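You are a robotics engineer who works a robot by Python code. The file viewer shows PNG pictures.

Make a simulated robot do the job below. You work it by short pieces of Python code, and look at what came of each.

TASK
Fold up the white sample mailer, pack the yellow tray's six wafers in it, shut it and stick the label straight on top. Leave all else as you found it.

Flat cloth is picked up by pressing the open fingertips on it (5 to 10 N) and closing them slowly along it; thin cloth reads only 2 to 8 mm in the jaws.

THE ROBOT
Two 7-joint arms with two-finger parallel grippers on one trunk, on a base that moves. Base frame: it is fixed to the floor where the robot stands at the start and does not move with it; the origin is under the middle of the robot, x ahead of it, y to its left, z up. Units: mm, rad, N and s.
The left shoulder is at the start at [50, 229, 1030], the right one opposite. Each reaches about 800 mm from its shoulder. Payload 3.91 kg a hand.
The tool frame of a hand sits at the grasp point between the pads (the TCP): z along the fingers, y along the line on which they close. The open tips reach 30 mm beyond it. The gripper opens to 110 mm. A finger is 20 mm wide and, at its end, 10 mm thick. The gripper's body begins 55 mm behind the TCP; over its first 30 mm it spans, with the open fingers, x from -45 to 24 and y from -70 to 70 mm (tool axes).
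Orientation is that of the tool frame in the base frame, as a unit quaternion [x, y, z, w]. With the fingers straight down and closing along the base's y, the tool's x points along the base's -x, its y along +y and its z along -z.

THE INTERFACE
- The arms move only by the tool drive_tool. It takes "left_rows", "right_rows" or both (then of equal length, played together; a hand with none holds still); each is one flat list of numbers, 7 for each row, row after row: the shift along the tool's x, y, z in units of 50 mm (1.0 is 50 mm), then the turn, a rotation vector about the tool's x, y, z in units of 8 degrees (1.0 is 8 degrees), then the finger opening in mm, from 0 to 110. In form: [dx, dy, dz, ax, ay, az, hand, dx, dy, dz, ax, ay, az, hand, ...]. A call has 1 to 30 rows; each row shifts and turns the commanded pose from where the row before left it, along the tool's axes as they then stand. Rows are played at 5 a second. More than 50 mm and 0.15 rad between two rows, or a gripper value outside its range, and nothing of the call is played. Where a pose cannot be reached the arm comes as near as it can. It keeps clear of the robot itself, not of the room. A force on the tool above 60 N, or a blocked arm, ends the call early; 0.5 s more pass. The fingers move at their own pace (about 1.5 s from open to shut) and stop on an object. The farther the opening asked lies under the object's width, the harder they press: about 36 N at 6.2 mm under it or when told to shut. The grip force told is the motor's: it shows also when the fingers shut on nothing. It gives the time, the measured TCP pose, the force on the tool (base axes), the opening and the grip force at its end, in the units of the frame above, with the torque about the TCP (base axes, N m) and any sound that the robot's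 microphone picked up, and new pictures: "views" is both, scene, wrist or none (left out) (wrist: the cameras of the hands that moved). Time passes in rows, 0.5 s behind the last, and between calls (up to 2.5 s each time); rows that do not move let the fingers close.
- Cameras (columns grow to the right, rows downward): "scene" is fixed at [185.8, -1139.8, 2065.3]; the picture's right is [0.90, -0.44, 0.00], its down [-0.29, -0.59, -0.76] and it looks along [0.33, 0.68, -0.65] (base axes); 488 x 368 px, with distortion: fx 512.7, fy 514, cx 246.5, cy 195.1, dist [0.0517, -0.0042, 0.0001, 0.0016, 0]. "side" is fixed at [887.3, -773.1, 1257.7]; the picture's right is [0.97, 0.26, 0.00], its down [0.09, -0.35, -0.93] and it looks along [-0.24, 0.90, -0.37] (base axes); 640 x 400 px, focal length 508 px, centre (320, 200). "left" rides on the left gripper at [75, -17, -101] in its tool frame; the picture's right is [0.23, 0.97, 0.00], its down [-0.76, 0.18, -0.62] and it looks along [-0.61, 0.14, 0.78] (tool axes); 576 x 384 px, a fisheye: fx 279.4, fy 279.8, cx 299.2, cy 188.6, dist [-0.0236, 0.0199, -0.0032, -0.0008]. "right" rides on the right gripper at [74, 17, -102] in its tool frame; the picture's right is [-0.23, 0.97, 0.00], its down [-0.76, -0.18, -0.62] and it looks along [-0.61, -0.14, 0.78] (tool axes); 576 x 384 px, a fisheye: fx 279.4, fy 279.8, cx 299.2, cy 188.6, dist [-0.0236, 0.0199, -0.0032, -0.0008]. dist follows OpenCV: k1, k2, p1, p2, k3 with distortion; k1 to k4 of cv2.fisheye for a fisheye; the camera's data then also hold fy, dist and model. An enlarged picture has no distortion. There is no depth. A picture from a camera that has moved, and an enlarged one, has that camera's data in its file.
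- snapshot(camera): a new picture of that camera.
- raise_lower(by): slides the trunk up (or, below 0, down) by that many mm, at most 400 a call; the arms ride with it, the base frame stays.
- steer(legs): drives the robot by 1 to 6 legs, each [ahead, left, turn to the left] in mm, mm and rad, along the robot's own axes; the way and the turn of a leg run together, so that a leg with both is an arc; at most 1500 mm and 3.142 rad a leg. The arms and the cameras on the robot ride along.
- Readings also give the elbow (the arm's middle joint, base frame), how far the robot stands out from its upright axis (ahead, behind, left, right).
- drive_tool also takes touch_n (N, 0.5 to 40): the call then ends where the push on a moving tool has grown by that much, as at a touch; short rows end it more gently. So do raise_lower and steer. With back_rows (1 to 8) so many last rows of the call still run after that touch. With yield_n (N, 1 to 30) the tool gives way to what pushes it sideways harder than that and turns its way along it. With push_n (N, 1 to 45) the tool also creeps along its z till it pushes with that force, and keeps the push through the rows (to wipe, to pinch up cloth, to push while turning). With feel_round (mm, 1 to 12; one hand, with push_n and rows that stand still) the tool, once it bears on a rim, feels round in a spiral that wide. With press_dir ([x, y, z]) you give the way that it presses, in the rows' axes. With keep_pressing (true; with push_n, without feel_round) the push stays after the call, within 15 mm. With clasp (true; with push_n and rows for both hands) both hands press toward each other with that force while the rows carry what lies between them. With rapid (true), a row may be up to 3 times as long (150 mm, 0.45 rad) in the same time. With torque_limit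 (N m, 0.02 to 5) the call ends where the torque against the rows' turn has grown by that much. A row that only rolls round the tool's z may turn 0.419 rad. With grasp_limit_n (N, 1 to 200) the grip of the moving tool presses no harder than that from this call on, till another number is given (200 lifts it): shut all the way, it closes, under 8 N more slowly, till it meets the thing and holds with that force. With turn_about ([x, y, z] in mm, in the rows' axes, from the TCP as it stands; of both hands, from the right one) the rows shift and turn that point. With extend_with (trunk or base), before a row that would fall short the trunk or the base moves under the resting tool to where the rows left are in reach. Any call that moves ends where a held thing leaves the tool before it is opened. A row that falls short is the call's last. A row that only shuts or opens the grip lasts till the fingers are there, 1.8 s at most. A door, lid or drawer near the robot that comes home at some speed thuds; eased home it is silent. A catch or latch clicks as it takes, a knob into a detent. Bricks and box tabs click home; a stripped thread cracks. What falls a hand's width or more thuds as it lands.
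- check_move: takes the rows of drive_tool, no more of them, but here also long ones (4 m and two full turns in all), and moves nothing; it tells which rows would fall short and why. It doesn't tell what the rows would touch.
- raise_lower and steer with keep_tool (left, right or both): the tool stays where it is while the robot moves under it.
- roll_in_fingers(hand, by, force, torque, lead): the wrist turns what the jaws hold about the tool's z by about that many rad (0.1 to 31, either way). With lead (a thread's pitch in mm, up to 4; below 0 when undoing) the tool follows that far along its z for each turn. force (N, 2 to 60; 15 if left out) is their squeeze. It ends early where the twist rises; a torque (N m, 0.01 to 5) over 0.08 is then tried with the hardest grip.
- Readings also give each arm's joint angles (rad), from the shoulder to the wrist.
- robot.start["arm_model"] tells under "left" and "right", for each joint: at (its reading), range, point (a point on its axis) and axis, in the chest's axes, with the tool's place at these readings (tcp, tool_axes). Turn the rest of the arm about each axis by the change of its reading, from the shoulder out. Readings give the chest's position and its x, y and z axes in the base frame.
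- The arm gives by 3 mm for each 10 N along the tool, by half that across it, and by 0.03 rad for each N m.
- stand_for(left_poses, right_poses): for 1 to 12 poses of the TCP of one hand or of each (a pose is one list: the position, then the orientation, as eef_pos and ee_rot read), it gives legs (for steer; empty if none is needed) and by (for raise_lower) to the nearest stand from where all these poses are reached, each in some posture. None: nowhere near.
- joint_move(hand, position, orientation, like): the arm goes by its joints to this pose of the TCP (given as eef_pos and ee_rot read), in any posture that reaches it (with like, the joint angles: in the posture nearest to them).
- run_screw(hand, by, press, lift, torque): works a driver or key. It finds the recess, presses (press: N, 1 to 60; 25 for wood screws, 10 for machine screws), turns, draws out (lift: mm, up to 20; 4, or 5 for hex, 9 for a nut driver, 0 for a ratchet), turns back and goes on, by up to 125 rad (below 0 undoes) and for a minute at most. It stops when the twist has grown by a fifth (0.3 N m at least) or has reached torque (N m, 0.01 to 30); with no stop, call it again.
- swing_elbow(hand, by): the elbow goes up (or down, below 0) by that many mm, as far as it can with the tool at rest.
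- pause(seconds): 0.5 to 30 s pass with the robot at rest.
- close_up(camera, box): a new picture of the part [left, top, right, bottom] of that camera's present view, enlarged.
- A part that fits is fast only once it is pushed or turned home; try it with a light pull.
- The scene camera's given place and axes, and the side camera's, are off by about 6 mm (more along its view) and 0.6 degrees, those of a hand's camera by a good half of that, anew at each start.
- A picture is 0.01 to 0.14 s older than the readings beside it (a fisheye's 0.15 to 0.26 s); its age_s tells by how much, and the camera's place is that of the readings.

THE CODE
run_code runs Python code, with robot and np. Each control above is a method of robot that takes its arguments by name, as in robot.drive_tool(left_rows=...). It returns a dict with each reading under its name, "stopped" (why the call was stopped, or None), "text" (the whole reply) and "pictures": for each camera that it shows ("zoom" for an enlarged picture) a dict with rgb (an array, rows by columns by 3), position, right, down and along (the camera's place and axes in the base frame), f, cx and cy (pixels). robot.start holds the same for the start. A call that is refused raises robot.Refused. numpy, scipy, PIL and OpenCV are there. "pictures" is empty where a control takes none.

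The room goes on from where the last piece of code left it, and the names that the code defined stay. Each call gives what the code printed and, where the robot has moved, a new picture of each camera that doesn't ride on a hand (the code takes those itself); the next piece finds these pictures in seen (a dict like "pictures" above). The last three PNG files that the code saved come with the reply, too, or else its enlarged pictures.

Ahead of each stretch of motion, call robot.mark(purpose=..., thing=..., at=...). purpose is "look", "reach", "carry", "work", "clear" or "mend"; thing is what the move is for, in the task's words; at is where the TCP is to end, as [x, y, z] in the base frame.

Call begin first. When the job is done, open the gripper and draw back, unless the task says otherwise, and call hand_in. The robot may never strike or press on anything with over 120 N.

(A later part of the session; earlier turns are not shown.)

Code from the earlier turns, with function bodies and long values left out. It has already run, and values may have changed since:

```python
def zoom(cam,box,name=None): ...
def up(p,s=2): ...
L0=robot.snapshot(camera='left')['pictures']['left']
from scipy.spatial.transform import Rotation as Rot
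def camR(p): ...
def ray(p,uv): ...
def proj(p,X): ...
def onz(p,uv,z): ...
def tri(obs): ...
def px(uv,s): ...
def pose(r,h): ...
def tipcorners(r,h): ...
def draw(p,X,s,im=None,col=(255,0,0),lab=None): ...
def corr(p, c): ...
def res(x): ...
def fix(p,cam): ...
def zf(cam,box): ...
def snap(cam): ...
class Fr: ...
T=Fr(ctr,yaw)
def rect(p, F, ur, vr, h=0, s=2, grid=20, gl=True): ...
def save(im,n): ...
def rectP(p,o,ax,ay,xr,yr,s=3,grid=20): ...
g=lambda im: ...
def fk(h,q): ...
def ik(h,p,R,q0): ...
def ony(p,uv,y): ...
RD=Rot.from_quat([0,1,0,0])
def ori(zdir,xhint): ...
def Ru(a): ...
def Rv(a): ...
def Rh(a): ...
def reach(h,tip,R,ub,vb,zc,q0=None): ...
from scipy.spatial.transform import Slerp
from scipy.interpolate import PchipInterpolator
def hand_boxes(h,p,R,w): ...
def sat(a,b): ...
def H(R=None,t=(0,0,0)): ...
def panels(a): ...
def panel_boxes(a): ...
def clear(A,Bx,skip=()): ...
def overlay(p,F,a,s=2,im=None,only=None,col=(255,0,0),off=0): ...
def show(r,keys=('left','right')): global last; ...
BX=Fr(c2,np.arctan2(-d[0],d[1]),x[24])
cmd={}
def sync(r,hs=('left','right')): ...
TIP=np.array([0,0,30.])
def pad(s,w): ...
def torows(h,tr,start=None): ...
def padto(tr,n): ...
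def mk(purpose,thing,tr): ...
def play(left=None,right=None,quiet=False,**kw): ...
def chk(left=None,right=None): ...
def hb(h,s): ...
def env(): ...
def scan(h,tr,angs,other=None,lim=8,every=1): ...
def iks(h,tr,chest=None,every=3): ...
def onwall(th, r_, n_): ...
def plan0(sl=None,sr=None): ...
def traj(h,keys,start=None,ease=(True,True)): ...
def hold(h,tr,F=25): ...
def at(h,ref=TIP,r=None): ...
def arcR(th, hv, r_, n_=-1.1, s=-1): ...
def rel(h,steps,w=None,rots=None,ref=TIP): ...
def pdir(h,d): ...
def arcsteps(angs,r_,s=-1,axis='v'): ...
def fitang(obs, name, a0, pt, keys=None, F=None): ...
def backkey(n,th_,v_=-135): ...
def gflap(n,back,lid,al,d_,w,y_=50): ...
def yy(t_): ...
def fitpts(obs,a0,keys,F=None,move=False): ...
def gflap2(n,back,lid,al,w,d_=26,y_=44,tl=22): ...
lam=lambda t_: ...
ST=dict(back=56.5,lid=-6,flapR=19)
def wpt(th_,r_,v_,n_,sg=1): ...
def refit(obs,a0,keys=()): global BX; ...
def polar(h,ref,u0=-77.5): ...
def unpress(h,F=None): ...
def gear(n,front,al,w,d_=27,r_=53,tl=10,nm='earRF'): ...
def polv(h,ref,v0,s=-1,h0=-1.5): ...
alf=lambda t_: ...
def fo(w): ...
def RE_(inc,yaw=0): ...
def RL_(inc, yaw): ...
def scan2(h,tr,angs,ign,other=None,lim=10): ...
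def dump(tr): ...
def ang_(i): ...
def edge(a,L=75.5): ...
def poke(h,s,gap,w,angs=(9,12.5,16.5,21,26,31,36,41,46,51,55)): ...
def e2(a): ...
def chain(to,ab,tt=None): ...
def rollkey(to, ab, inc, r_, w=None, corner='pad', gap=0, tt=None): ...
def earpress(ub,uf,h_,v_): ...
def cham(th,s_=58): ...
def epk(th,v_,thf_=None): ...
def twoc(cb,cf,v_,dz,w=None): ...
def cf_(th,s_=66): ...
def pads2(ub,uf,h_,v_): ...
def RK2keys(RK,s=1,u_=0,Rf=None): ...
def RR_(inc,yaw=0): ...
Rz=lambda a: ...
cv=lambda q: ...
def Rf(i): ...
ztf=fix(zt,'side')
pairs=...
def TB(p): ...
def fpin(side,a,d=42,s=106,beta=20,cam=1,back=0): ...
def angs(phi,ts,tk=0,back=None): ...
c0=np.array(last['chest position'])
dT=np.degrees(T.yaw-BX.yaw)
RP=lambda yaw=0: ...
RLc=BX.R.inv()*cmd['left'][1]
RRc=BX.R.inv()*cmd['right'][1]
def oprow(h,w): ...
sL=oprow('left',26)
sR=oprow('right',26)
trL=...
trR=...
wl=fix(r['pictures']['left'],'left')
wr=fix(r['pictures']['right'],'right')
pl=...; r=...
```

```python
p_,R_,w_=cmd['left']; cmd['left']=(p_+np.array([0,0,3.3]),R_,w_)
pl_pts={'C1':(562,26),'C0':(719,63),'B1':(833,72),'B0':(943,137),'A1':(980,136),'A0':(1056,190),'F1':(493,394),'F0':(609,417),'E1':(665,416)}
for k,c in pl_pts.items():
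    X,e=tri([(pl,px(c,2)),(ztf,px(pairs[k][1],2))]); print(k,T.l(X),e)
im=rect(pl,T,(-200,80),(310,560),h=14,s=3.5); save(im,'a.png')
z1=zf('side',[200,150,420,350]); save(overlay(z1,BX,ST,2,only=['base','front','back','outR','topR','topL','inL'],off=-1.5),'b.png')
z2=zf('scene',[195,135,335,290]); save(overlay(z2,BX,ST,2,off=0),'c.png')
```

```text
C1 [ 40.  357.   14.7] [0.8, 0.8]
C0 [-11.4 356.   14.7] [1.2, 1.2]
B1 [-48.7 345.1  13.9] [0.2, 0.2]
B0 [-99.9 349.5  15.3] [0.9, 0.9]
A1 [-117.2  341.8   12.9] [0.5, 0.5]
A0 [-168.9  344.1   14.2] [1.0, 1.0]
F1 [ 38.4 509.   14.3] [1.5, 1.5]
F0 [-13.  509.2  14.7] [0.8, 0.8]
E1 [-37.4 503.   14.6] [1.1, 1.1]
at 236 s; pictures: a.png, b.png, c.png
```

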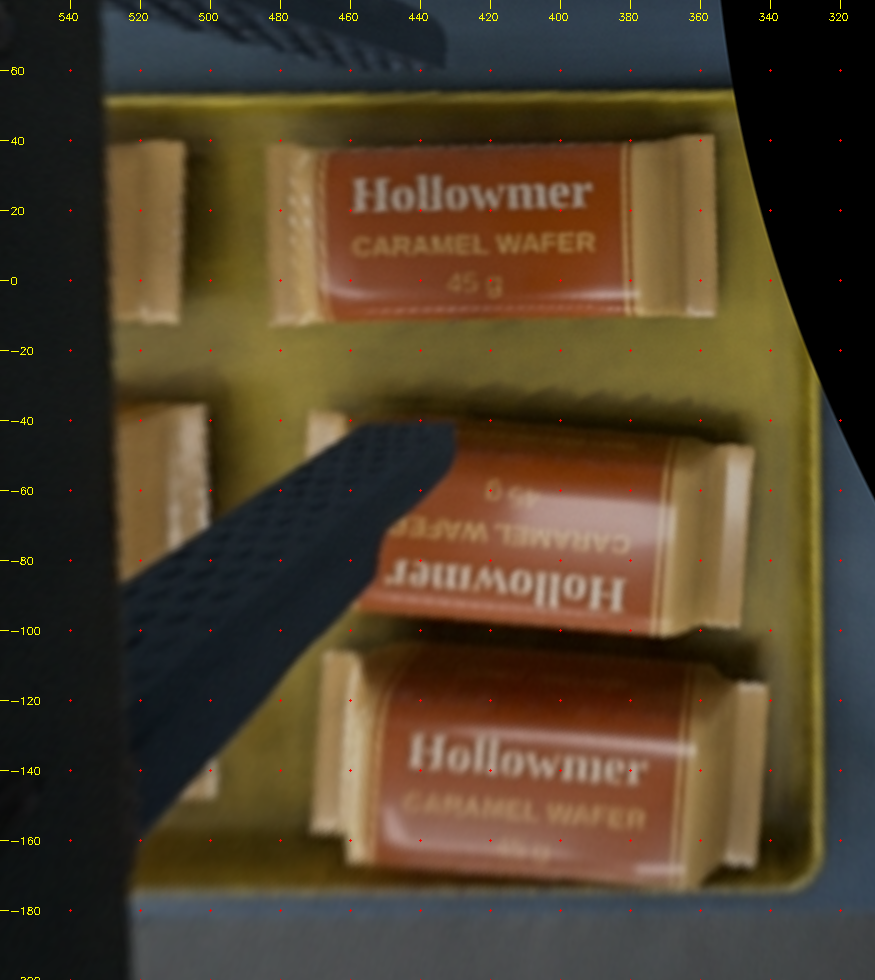

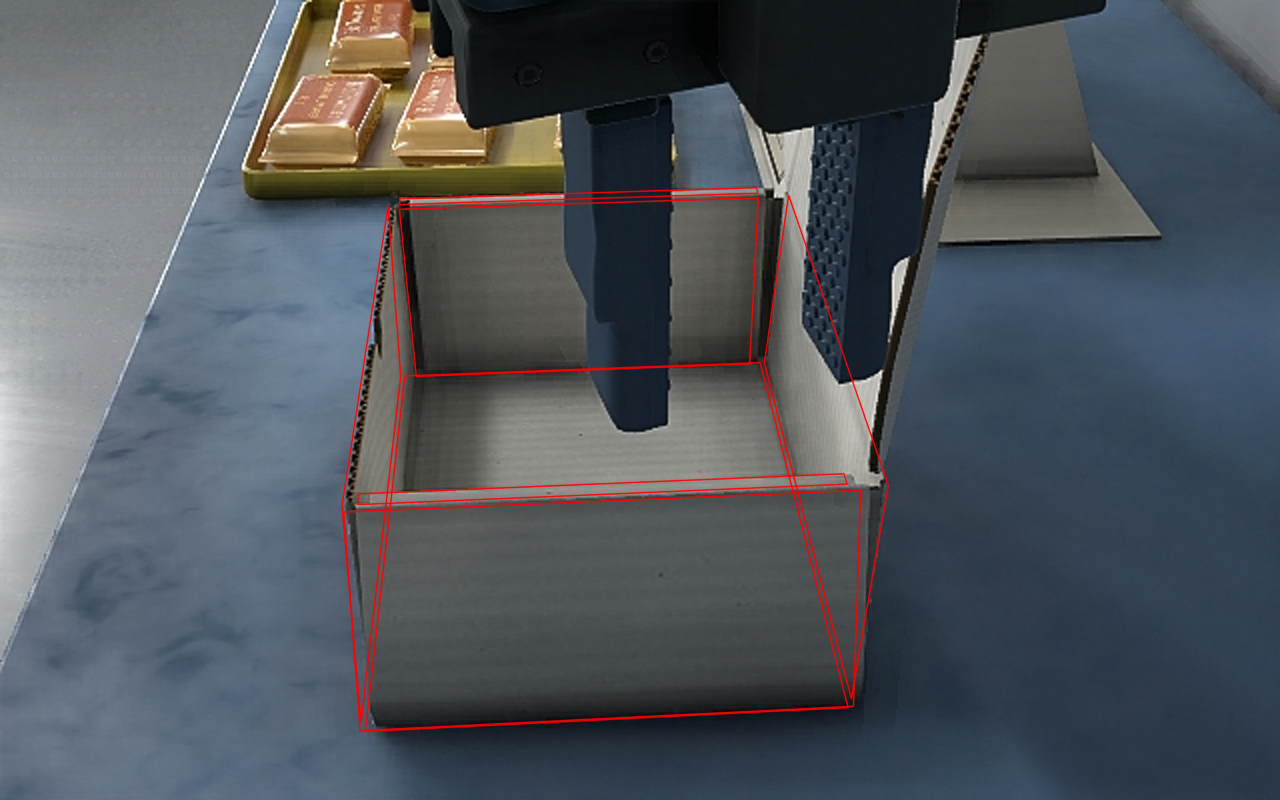

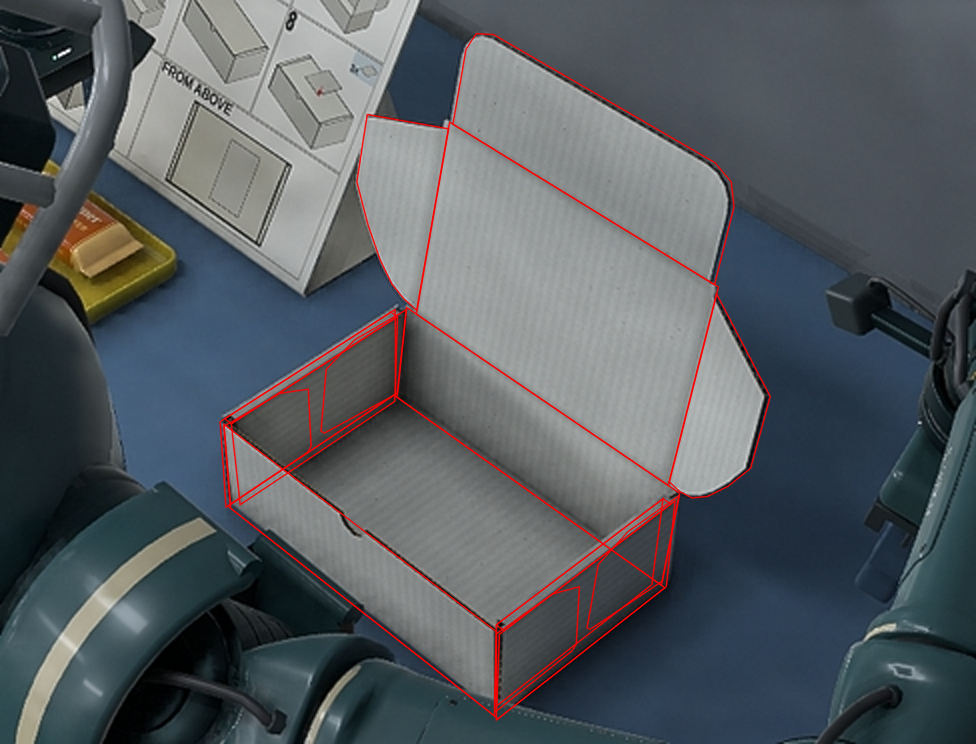

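```python
def near(p,s,uv,n,pts):
    P=panels(ST); d=[np.linalg.norm(proj(p,BX.w((P[n][0]@np.r_[q,1])[:3]))[0]-px(uv,s)) for q in pts]; return (p,s,uv,n,pts[int(np.argmin(d))])
pm=lambda x_,y_,z_:[(x_,y_,z_),(x_,-y_,z_)]
obs=[near(z1,2,(373,724),'outR',pm(0,79,-1.5)),near(z1,2,(863,702),'outR',pm(0,79,-1.5)),near(z1,2,(356,506),'outR',pm(79.5,79,-1.5)),near(z1,2,(868,487),'outR',pm(79.5,79,-1.5)),
 near(z1,2,(410,199),'topL',pm(3,75,-1.5)),near(z1,2,(764,188),'topL',pm(3,75,-1.5)),near(z1,2,(349,502),'front',pm(79,123.5,0)),near(z1,2,(397,203),'front',pm(79,123.5,0)),
 near(z1,2,(880,477),'back',pm(79,123.5,0)),
 near(z2,2,(368,116),'flapL',[(72,-121,0)]),near(z2,2,(767,397),'flapR',[(72,121,0)]),near(z2,2,(716,287),'tuck',pm(0,111,0)),near(z2,2,(451,124),'tuck',pm(0,111,0)),near(z2,2,(497,628),'front',pm(79,123.5,0)),near(z2,2,(223,421),'front',pm(79,123.5,0))]
ST.update(refit(obs,ST,['front','back','lid','flapR']))
save(overlay(z1,BX,ST,2,only=['base','front','back','outR','topR','topL','inL'],off=-1.5),'b.png')
save(rect(L0,T,(-200,80),(470,700),h=14,s=3.5),'a.png')
save(rect(ztf,T,(-200,80),(320,700),h=14,s=2.5),'c.png')
```

```text
{'front': 87.6, 'back': 86.3, 'lid': -8.0, 'flapR': 20.2, 'du': 3.8, 'dv': 1.7, 'dyaw': -0.2} [-1.1  0.9 -0.2  0.3 -0.5  0.8  1.1  0.  -0.1 -0.   1.1  0.1  0.7  0.  -0.4  0.5 -0.3  2.1 -0.9 -1.9 -0.2 -1.  -1.9 -2.   0.3 -1.  -1.1  0.2  0.3 -0.1]
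BX in T [ 4.8 -2.8  0.6] 0.86
at 236 s; pictures: b.png, a.png, c.png
```

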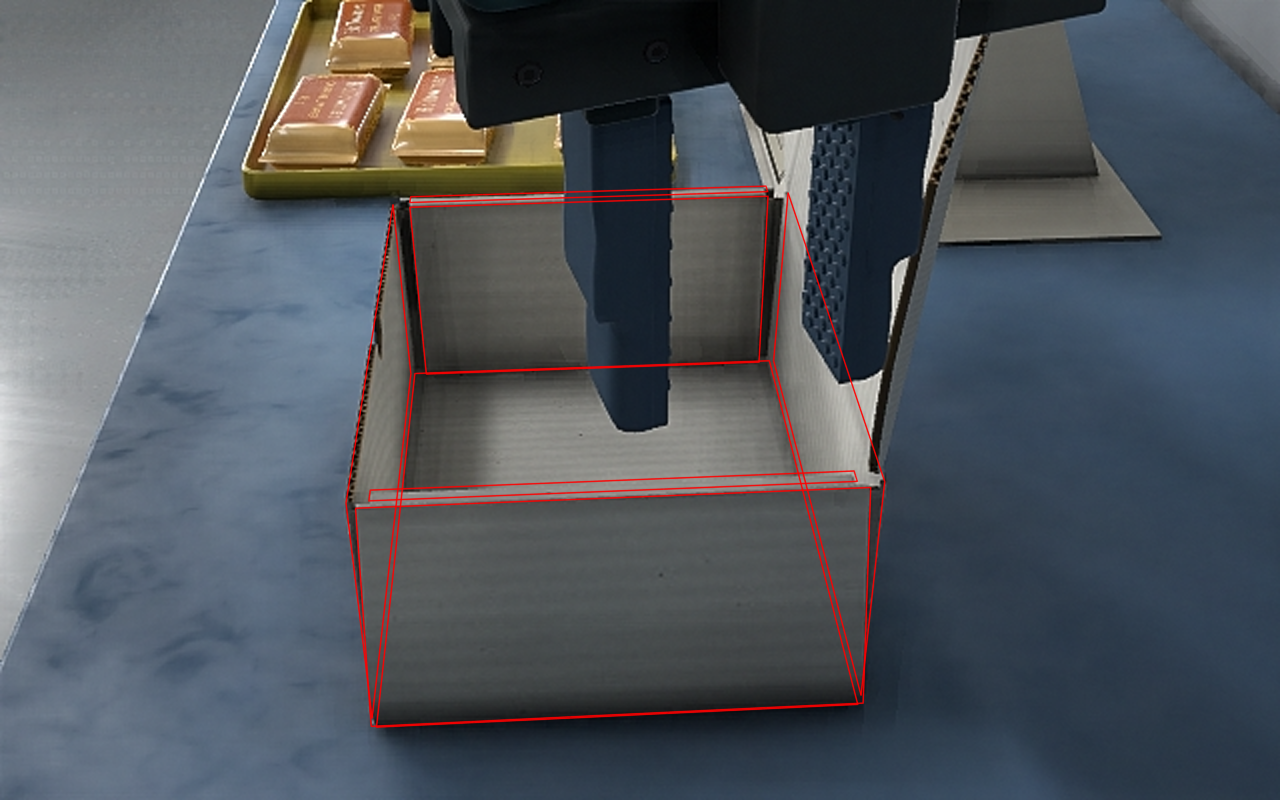

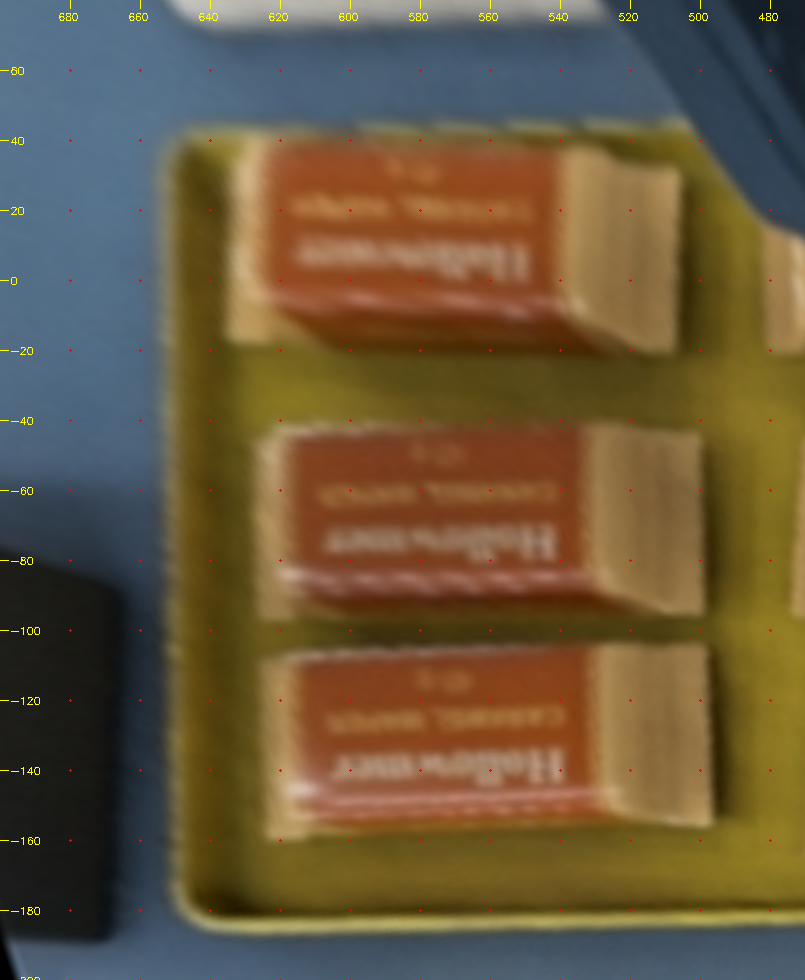

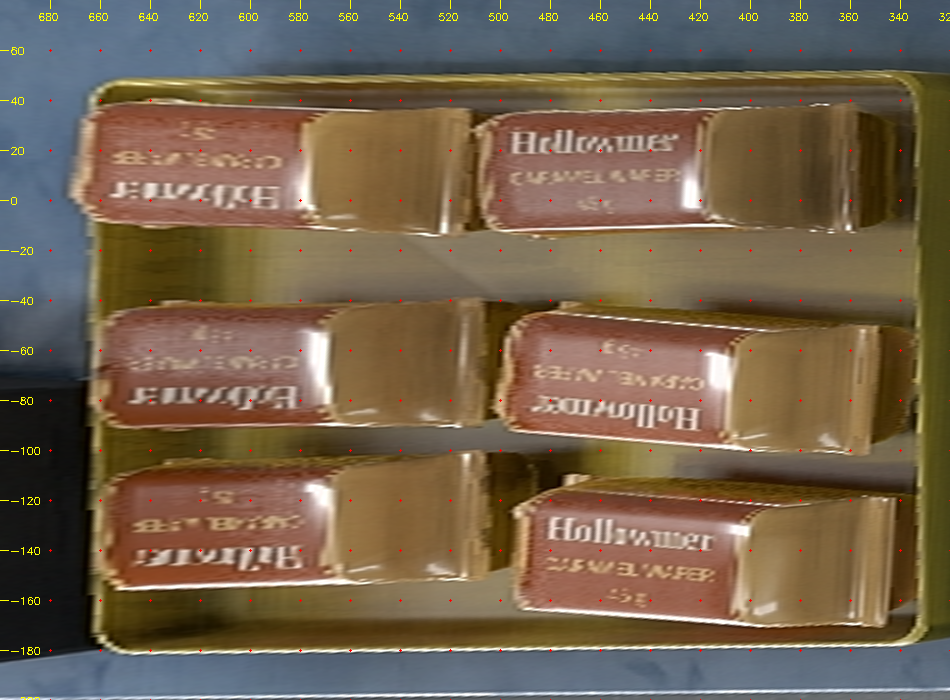

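```python
dT=np.degrees(T.yaw-BX.yaw)
WF={'C':(13.7,419.2,1.2),'B':(-69,410.2,-4.5),'A':(-137.2,405.8,-4.3),'F':(14.3,572,-1.2),'E':(-63.5,564.5,1.0),'D':(-125,562,1.7)}
HG=15
def wpose(k,h=HG,du=0): u_,v_,y_=WF[k]; return TB((u_+du,v_,h)),RP(y_)
tr=traj('left',[(2,*wpose('C',38),66),(2,*wpose('C'),62)])
tr+=[(tr[-1][0],tr[-1][1],0)]
mk('reach','wafer',tr); r=play(left=tr,grasp_limit_n=10)
print(T.l(pose(r,'left')[0])-[0,0,30])
pl2=snap('left'); save(up(pl2,2),'a.png')
```

```text
t 238.7 stopped: None
left tip [ 17.9 423.   13.6] z [0.02, -0.0, -1.0] x [0.0, -1.0, 0.0] F [1.7 0.  4.5] w 49.6 10.2 elb [-247.4  558.   293.7] q [1.53, 1.33, -1.73, 1.88, -1.65, 1.37, -1.0]
["left joints allow a turn about the tool's z of: [1.92, -4.014]"]
   left meas-cmd [ 2.2  1.3 -0.8] [-0.2 -1.  -0.1] tq [0.04, -0.19, 0.0]
[ 15.9 420.5  14.2]
at 239 s; pictures: scene, side, a.png
```

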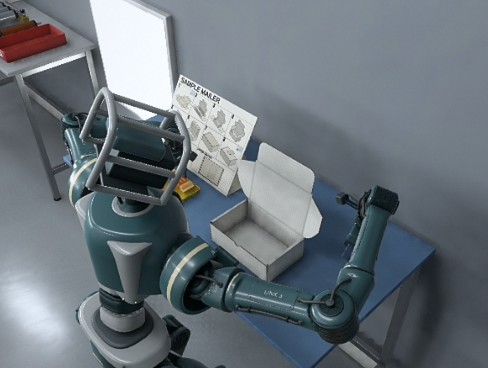

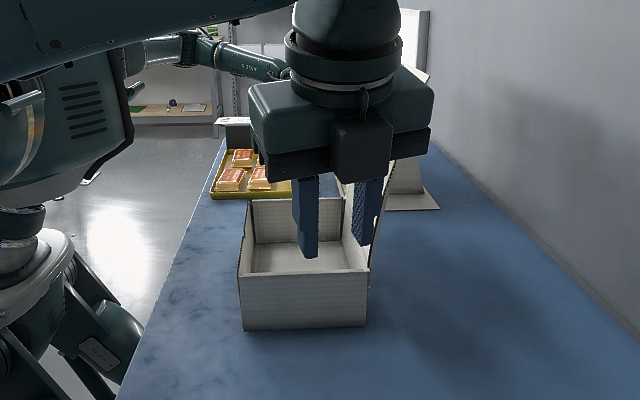

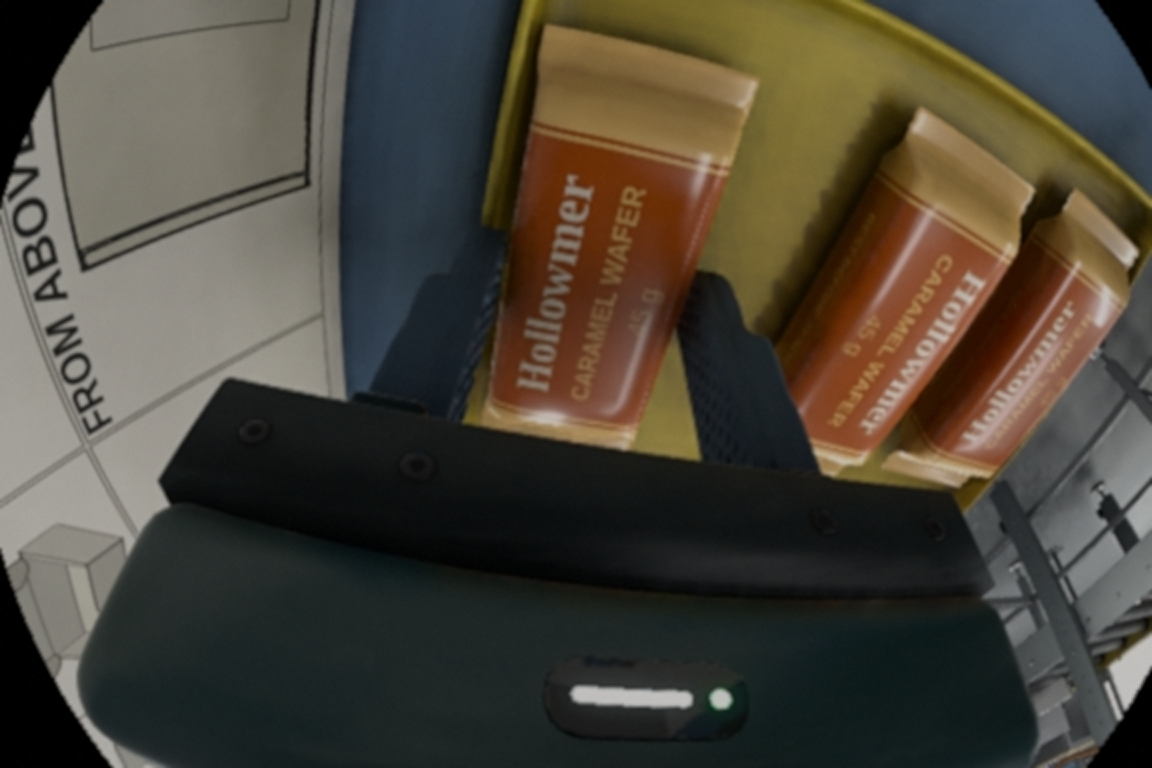

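```python
p_,R_,w_=cmd['left']; cmd['left']=(p_+BX.R.apply([0,1.3,0]),BX.R*Rot.from_rotvec(np.radians([-.4,-.7,-.4]))*BX.R.inv()*R_,w_)
def carry(v_,h_,u_=9):
    p0=BX.l(cmd['left'][0]+cmd['left'][1].apply(TIP)); R0=BX.R.inv()*cmd['left'][1]
    dist=np.hypot(p0[1]-v_,p0[0]-u_); n=max(12,int(np.ceil(dist/36))); n1=int(round(n*(p0[1]-225)/(p0[1]-v_))); n1=min(max(n1,5),n-4)
    mid=Slerp([0,1],Rot.concatenate([R0,RD]))(n1/n)
    um=min(-8,p0[0]+(u_-p0[0])*(p0[1]-225)/(p0[1]-v_))
    return traj('left',[(2,p0+[0,-2,32],R0,0),(n1,(um,225,122),mid,0),(n-n1,(u_-1,v_+9,112),RD,0),(2,(u_,v_,72 if h_<30 else 80),RD,0),(3 if h_<30 else 2,(u_,v_,h_),RD,0)])
def wbox(s,dh=14.5):
    R=BX.R.inv()*s[1]; return ('wafer',BX.l(s[0])+R.apply([0,0,30+dh-15]),R.as_matrix(),np.array([64,26,15.]))
def wscan(tr):
    for i,s in enumerate(tr):
        c_=[q for q in clear(hb('left',(s[0],s[1],52))+[wbox(s)],panel_boxes(ST)+env()[:3]+[('o_'+b_[0],)+b_[1:] for b_ in hb('right',cmd['right'])]) if q[0]<(12 if q[2][:2]!='o_' else 30) and q[2] not in('table','base')]
        if c_: print(i,c_[:4])
tr=carry(-68,14.5); wscan(tr); chk(left=tr); torows('left',tr); print(len(tr))
print(np.round([BX.l(s[0])-[0,0,30] for s in tr]).astype(int).tolist())
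```

```text
16 [(8.7, 'wafer', 'back'), (9.1, 'wafer', 'lid')]
17 [(6.8, 'wafer', 'back'), (8.2, 'wafer', 'lid')]
18 [(5.3, 'wafer', 'back'), (9.5, 'F-', 'inR'), (11.0, 'F-', 'topR')]
19 [(3.9, 'wafer', 'back'), (9.5, 'F-', 'inR'), (11.0, 'F-', 'topR')]
20 [(3.1, 'wafer', 'back'), (9.5, 'F-', 'inR'), (11.0, 'F-', 'topR')]
every row is in reach
21
[[15, 422, 28], [15, 421, 46], [14, 410, 62], [9, 384, 79], [4, 347, 95], [-2, 305, 109], [-6, 263, 118], [-8, 225, 122], [-8, 188, 122], [-6, 145, 122], [-4, 100, 121], [-1, 56, 120], [2, 15, 119], [5, -20, 117], [7, -45, 115], [8, -59, 112], [9, -65, 96], [9, -68, 72], [9, -68, 49], [9, -68, 27], [9, -68, 14]]
at 239 s; pictures: scene, side
```

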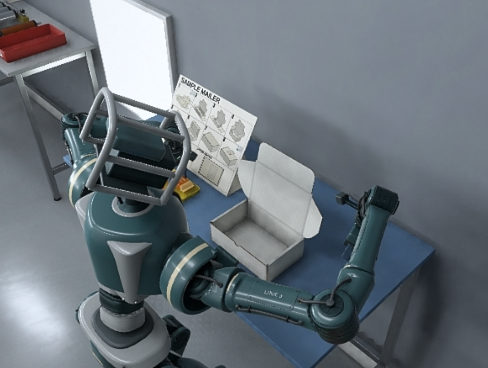

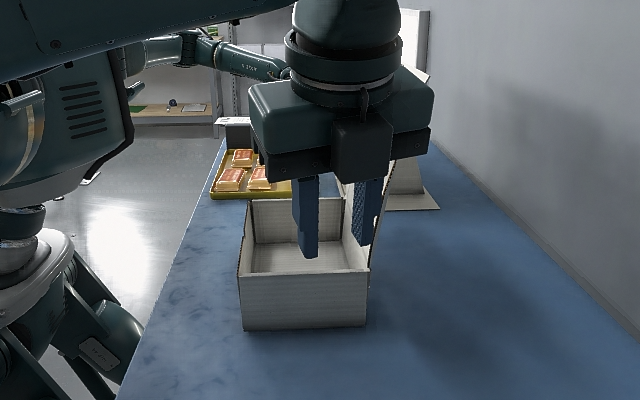

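```python
tr=carry(-68,14.5,8)
mk('carry','wafer',tr); r=play(left=tr)
pl3=snap('left'); save(up(pl3,2),'a.png')
```

```text
t 243.3 stopped: None
left tip [ 10.8 -69.9  12.3] z [-0.0, 0.0, -1.0] x [-1.0, -0.01, 0.0] F [1.  0.4 2.3] w 49.6 9.3 elb [-32.  220.4 279.8] q [1.52, -0.07, -1.72, 1.39, -1.59, 1.42, -1.66]
["left joints allow a turn about the tool's z of: [1.222, -4.538]"]
   left meas-cmd [ 2.8 -1.9 -2.2] [0.  0.1 0.4] tq [-0.04, 0.04, -0.02]
at 243 s; pictures: scene, side, a.png
```

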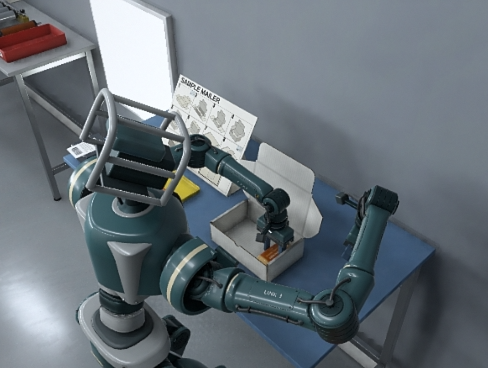

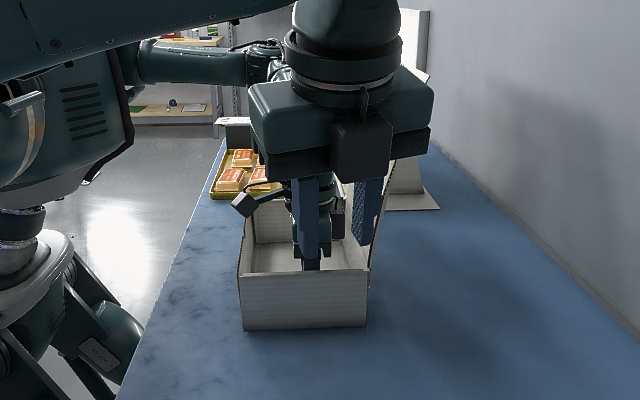

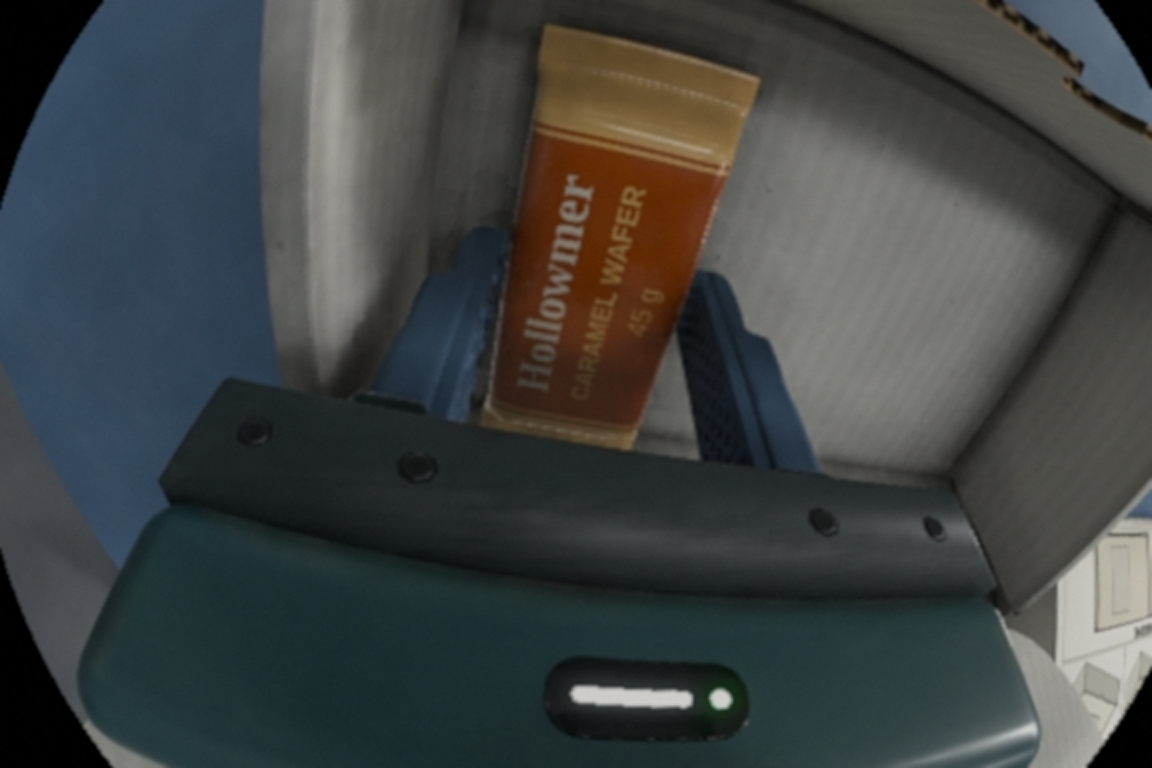

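```python
def adj(h,dp=(0,0,0),dr=(0,0,0)):
    p_,R_,w_=cmd[h]; cmd[h]=(p_+BX.R.apply(dp),BX.R*Rot.from_rotvec(np.radians(dr))*BX.R.inv()*R_,w_)
adj('left',(2.8,-1.5,-3.0),(0.3,0,0.4))
def fetch(k,hg=HG,w=59,du=0,stop_h=None,w0=56):
    s0=oprow('left',w0); p0=BX.l(cmd['left'][0]+cmd['left'][1].apply(TIP)); p1,R1=wpose(k,hg,du)
    dist=np.hypot(*(p1-p0)[:2]); n=max(12,int(np.ceil(dist/36))); f=(200-p0[1])/(p1[1]-p0[1]); n1=min(max(int(round(n*f)),4),n-5)
    mid=Slerp([0,1],Rot.concatenate([RD,R1]))(n1/n); um=min(-5,p0[0]+(p1[0]-p0[0])*f)
    keys=[(3 if p0[2]<30 else 2,(p0[0]-2,p0[1]+1,88),RD,w0),(n1,(um,200,114),mid,w),(n-n1,p1+[0,-8,58-hg],R1,w)]
    if stop_h: keys+=[(2,p1+[0,0,stop_h-hg],R1,w)]
    else: keys+=[(1,p1+[0,-1,36-hg],R1,w),(2,p1,R1,w)]
    return s0+traj('left',keys,start=s0[0])
def fscan(tr):
    for i,s in enumerate(tr):
        c_=[q for q in clear(hb('left',s),panel_boxes(ST)+env()[:3]) if q[0]<9 and q[2] not in('table','base')]
        if c_: print(i,c_[:3])
tr=fetch('B'); fscan(tr); chk(left=tr); torows('left',tr); print(len(tr)); print(np.round([BX.l(s[0])-[0,0,30] for s in tr]).astype(int).tolist())
# wafer top height from two hand views
print(T.l(tri([(pl,px((596,134),2)),(pl2,px((591,178),2))])[0]),T.l(tri([(pl,px((541,303),2)),(pl2,px((518,388),2))])[0]))
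```

```text
0 [(5.7, 'F-', 'inR'), (7.2, 'F-', 'topR')]
1 [(6.1, 'F-', 'inR'), (7.6, 'F-', 'topR')]
every row is in reach
21
[[11, -70, 12], [10, -69, 34], [10, -69, 67], [9, -68, 88], [7, -60, 94], [3, -39, 99], [-2, -7, 104], [-8, 32, 108], [-14, 76, 110], [-21, 120, 112], [-27, 163, 114], [-33, 200, 114], [-39, 237, 112], [-47, 279, 106], [-54, 321, 97], [-61, 359, 85], [-66, 389, 72], [-68, 406, 57], [-68, 413, 35], [-68, 414, 22], [-68, 414, 14]]
[ 25.  387.7  27.6] [ 30.5 447.6  33.5]
at 243 s; pictures: scene, side
```

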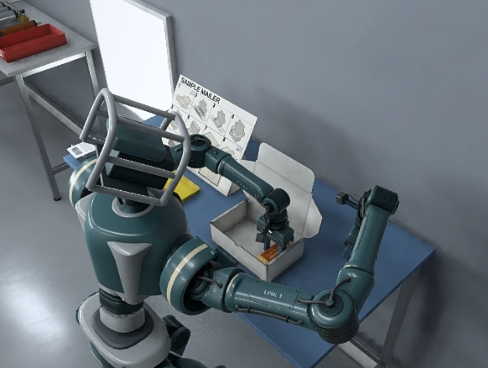

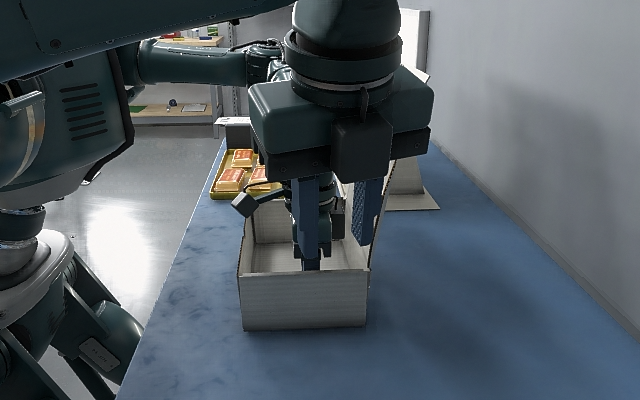

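```python
def close(tr): return tr+[(tr[-1][0],tr[-1][1],0)]
tr=close(fetch('B',hg=14))
mk('reach','wafer',tr); r=play(left=tr)
print(T.l(pose(r,'left')[0])-[0,0,30])
pl4=snap('left'); save(up(pl4,2),'a.png'); z2=zf('scene',[195,135,335,290]); save(overlay(z2,BX,ST,2,only=['front','topR','topL','lid']),'b.png')
```

```text
t 249.1 stopped: None
left tip [-66.7 416.5  11.3] z [-0.0, 0.0, -1.0] x [-0.1, -1.0, -0.0] F [0.9 0.1 0.3] w 49.5 9.6 elb [-311.9  572.7  287.1] q [1.52, 1.55, -1.76, 2.18, -1.71, 1.39, -1.01]
["left joints allow a turn about the tool's z of: [1.92, -4.014]"]
   left meas-cmd [ 0.9  2.3 -2.1] [ 0.2  0.1 -0.1] tq [-0.03, 0.02, 0.01]
[-68.1 412.6  11.9]
at 249 s; pictures: scene, side, a.png, b.png
```

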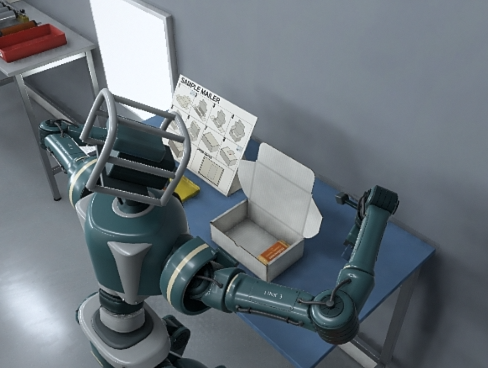

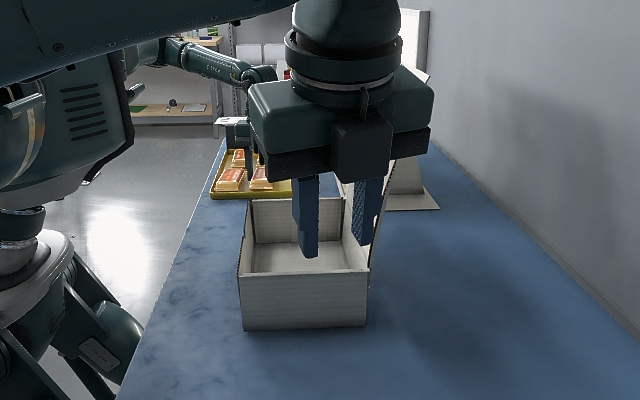

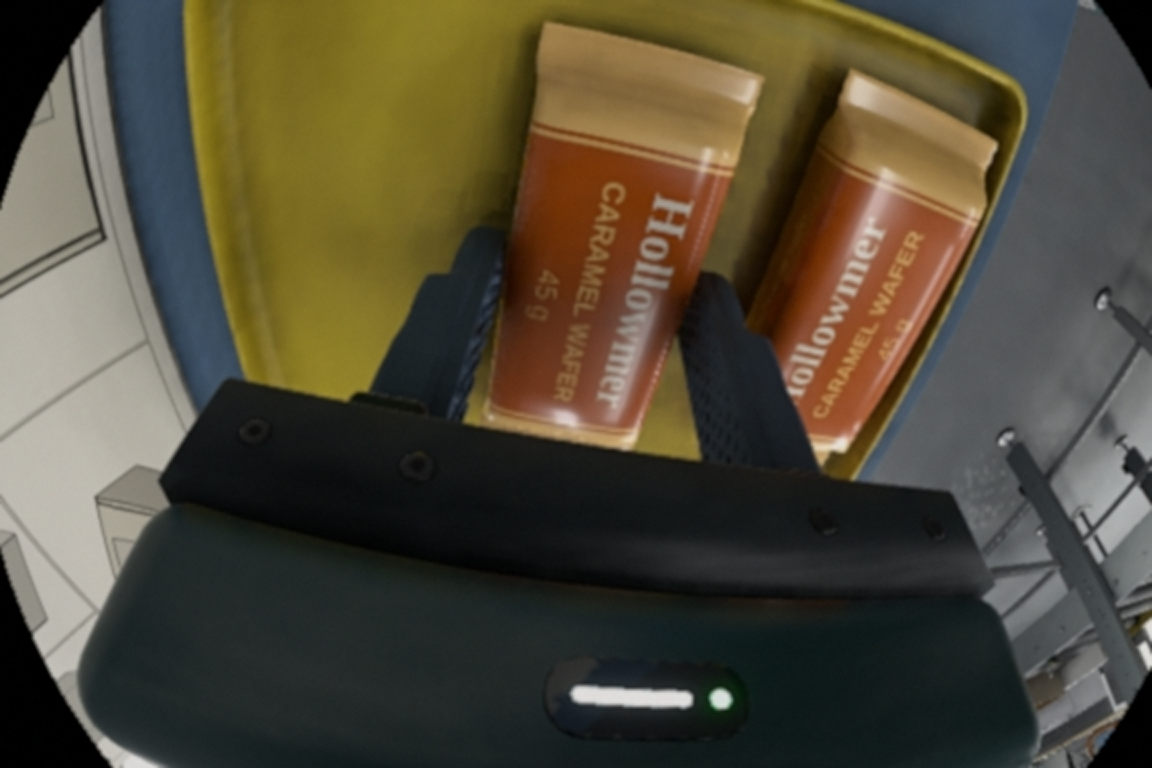

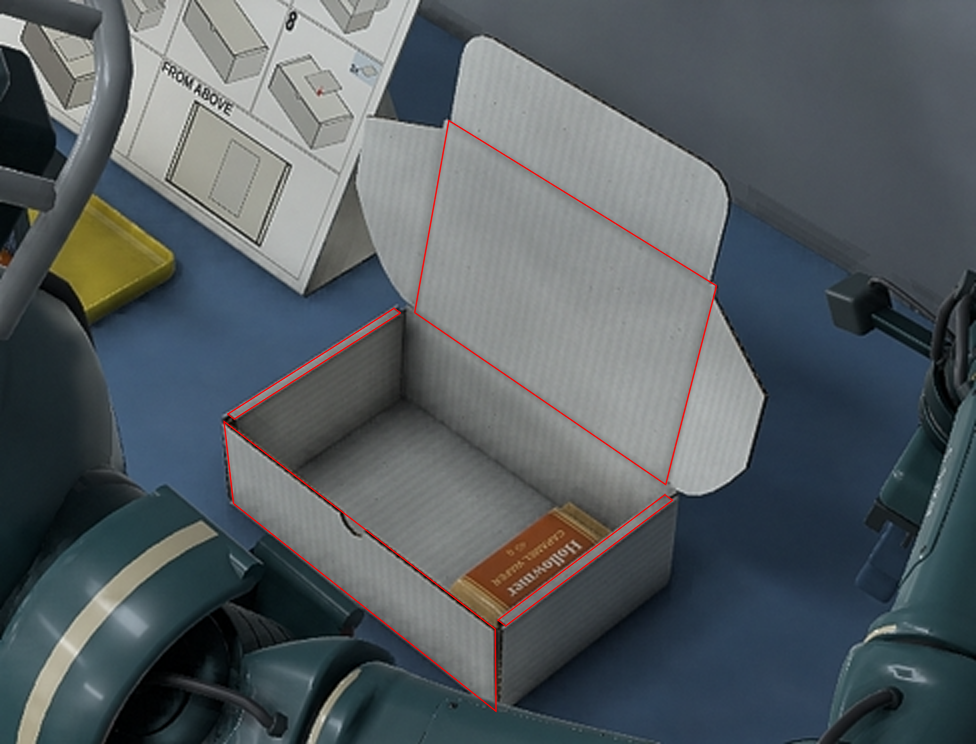

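```python
tr=carry(0,11.3,9); wscan(tr)
mk('carry','wafer',tr); r=play(left=tr)
pl5=snap('left'); save(up(pl5,2),'a.png')
save(rect(pl4,T,(-200,80),(310,520),h=14.5,s=3.5),'b.png')
```

```text
14 [(8.7, 'wafer', 'back'), (9.1, 'wafer', 'lid')]
15 [(6.8, 'wafer', 'back'), (8.2, 'wafer', 'lid')]
16 [(5.3, 'wafer', 'back')]
17 [(3.7, 'wafer', 'back')]
18 [(3.0, 'wafer', 'back')]
Traceback (most recent call last):
  File "code153", line 2, in <module>
    mk('carry','wafer',tr); r=play(left=tr)
                              ~~~~^^^^^^^^^
  File "code16", line 55, in play
    for h,t_ in trs.items(): torows(h,t_)
                             ~~~~~~^^^^^^
  File "code16", line 48, in torows
    assert np.linalg.norm(d)<=49.9 and np.linalg.norm(rv)<=lim-1e-4,(h,len(rows)//7,np.linalg.norm(d),np.linalg.norm(rv))
           ^^^^^^^^^^^^^^^^^^^^^^^^^^^^^^^^^^^^^^^^^^^^^^^^^^^^^^^^
AssertionError: ('left', 4, np.float64(51.22922693082442), np.float64(0.12310763870809756))
at 249 s; pictures: none, as the robot has not moved
```

```python
def retime(h,tr,start=None,dmax=46,amax=0.14):
    seq=[start or cmd[h]]+list(tr); P=np.array([s[0] for s in seq]); Rs=Rot.concatenate([s[1] for s in seq]); W=np.array([s[2] for s in seq])
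    c=np.maximum(1,np.maximum(np.linalg.norm(np.diff(P,axis=0),axis=1)/dmax,(Rs[:-1].inv()*Rs[1:]).magnitude()/amax))
    if c.max()<=1.04: return list(tr)
    ts=np.r_[0,np.cumsum(c)]; n=int(np.ceil(ts[-1])); tt=np.linspace(0,ts[-1],n+1)[1:]; tt[-1]=ts[-1]
    Pn=PchipInterpolator(ts,P)(tt); Rn=Slerp(ts,Rs)(tt); Wn=np.interp(tt,ts,W)
    return [(Pn[i],Rn[i],float(Wn[i])) for i in range(n)]
tr=retime('left',carry(0,11.3,9)); print(len(tr))
mk('carry','wafer',tr); r=play(left=tr)
pl5=snap('left'); save(up(pl5,2),'a.png')
save(rect(pl4,T,(-200,80),(310,520),h=14.5,s=3.5),'b.png')
```

```text
20
t 253.6 stopped: None
left tip [11.4 -0.2 10.3] z [-0.0, 0.0, -1.0] x [-1.0, 0.0, 0.0] F [0.3 0.1 0. ] w 49.8 9.3 elb [-33.7 289.5 282.4] q [1.54, 0.16, -1.73, 1.62, -1.61, 1.41, -1.66]
["left joints allow a turn about the tool's z of: [1.222, -4.887]"]
   left meas-cmd [ 2.6 -0.2 -1. ] [ 0.   0.2 -0. ] tq [0.03, -0.02, 0.01]
at 254 s; pictures: scene, side, a.png, b.png
```

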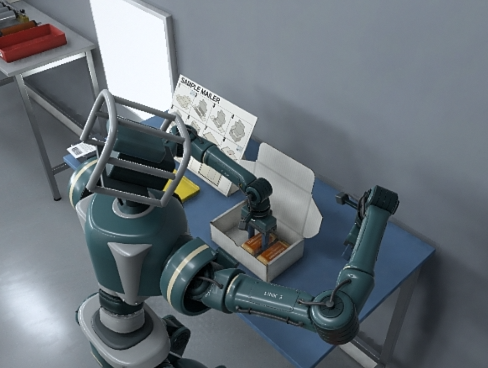

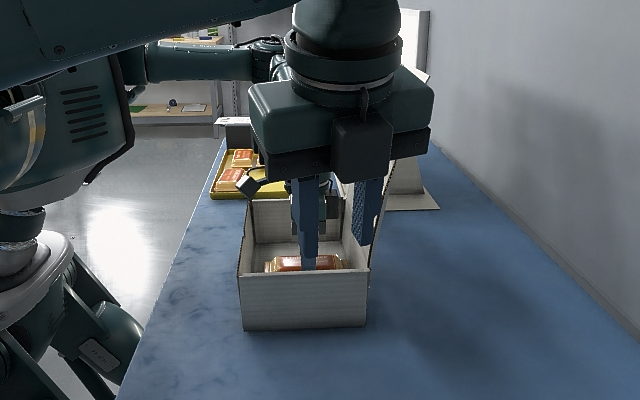

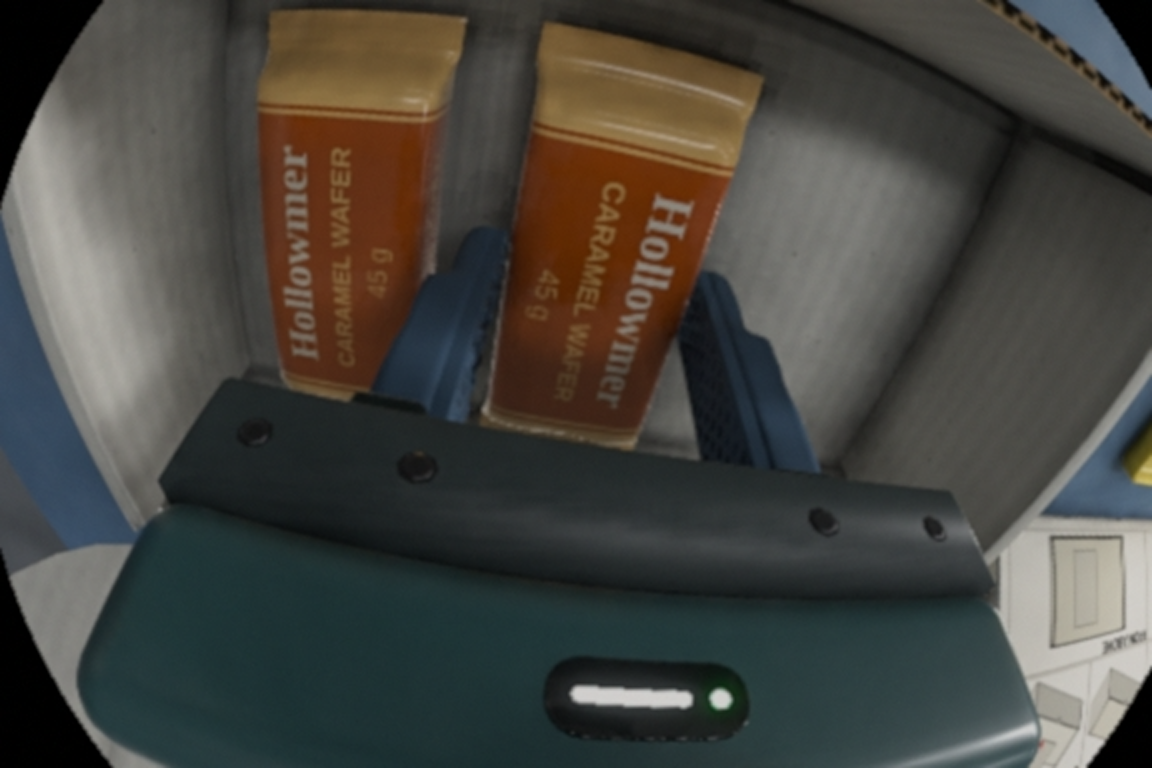

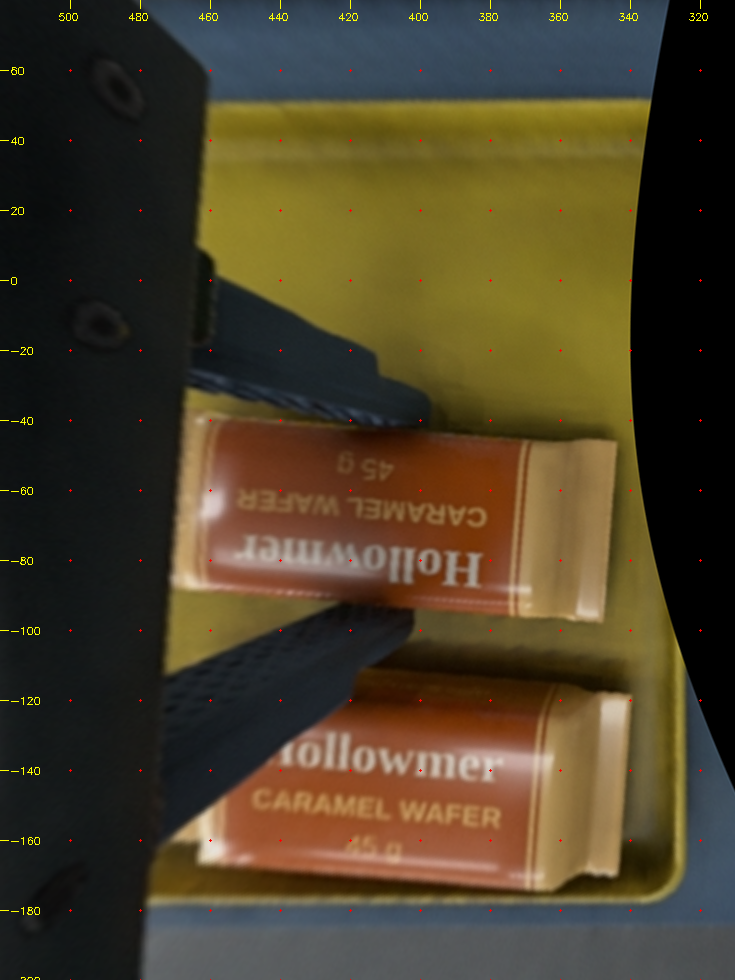

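```python
adj('left',(1.7,0.7,-1.0))
WF['A']=(-139.2,405.0,-4.3)
def go_fetch(k,**kw):
    tr=fetch(k,**kw); tr=tr[:1]+retime('left',tr[1:],start=tr[0]); fscan(tr)
    if not kw.get('stop_h'): tr=close(tr)
    mk('reach','wafer',tr); r=play(left=tr); print(T.l(pose(r,'left')[0])-[0,0,30]); return r
r=go_fetch('A',hg=18,w=62)
pl6=snap('left'); save(up(pl6,2),'a.png')
```

```text
t 259.5 stopped: None
left tip [-137.4  409.1   17. ] z [-0.0, 0.01, -1.0] x [-0.09, -1.0, -0.0] F [-0.4 -0.6 -0.8] w 48.4 6.3 elb [-385.3  572.   292.1] q [1.53, 1.78, -1.77, 2.42, -1.74, 1.41, -0.99]
["left joints allow a turn about the tool's z of: [1.92, -4.014]"]
   left meas-cmd [ 0.5 -1.  -0.4] [ 0.3  0.2 -0.1] tq [0.02, -0.03, 0.0]
[-138.7  404.    17.6]
at 260 s; pictures: scene, side, a.png
```

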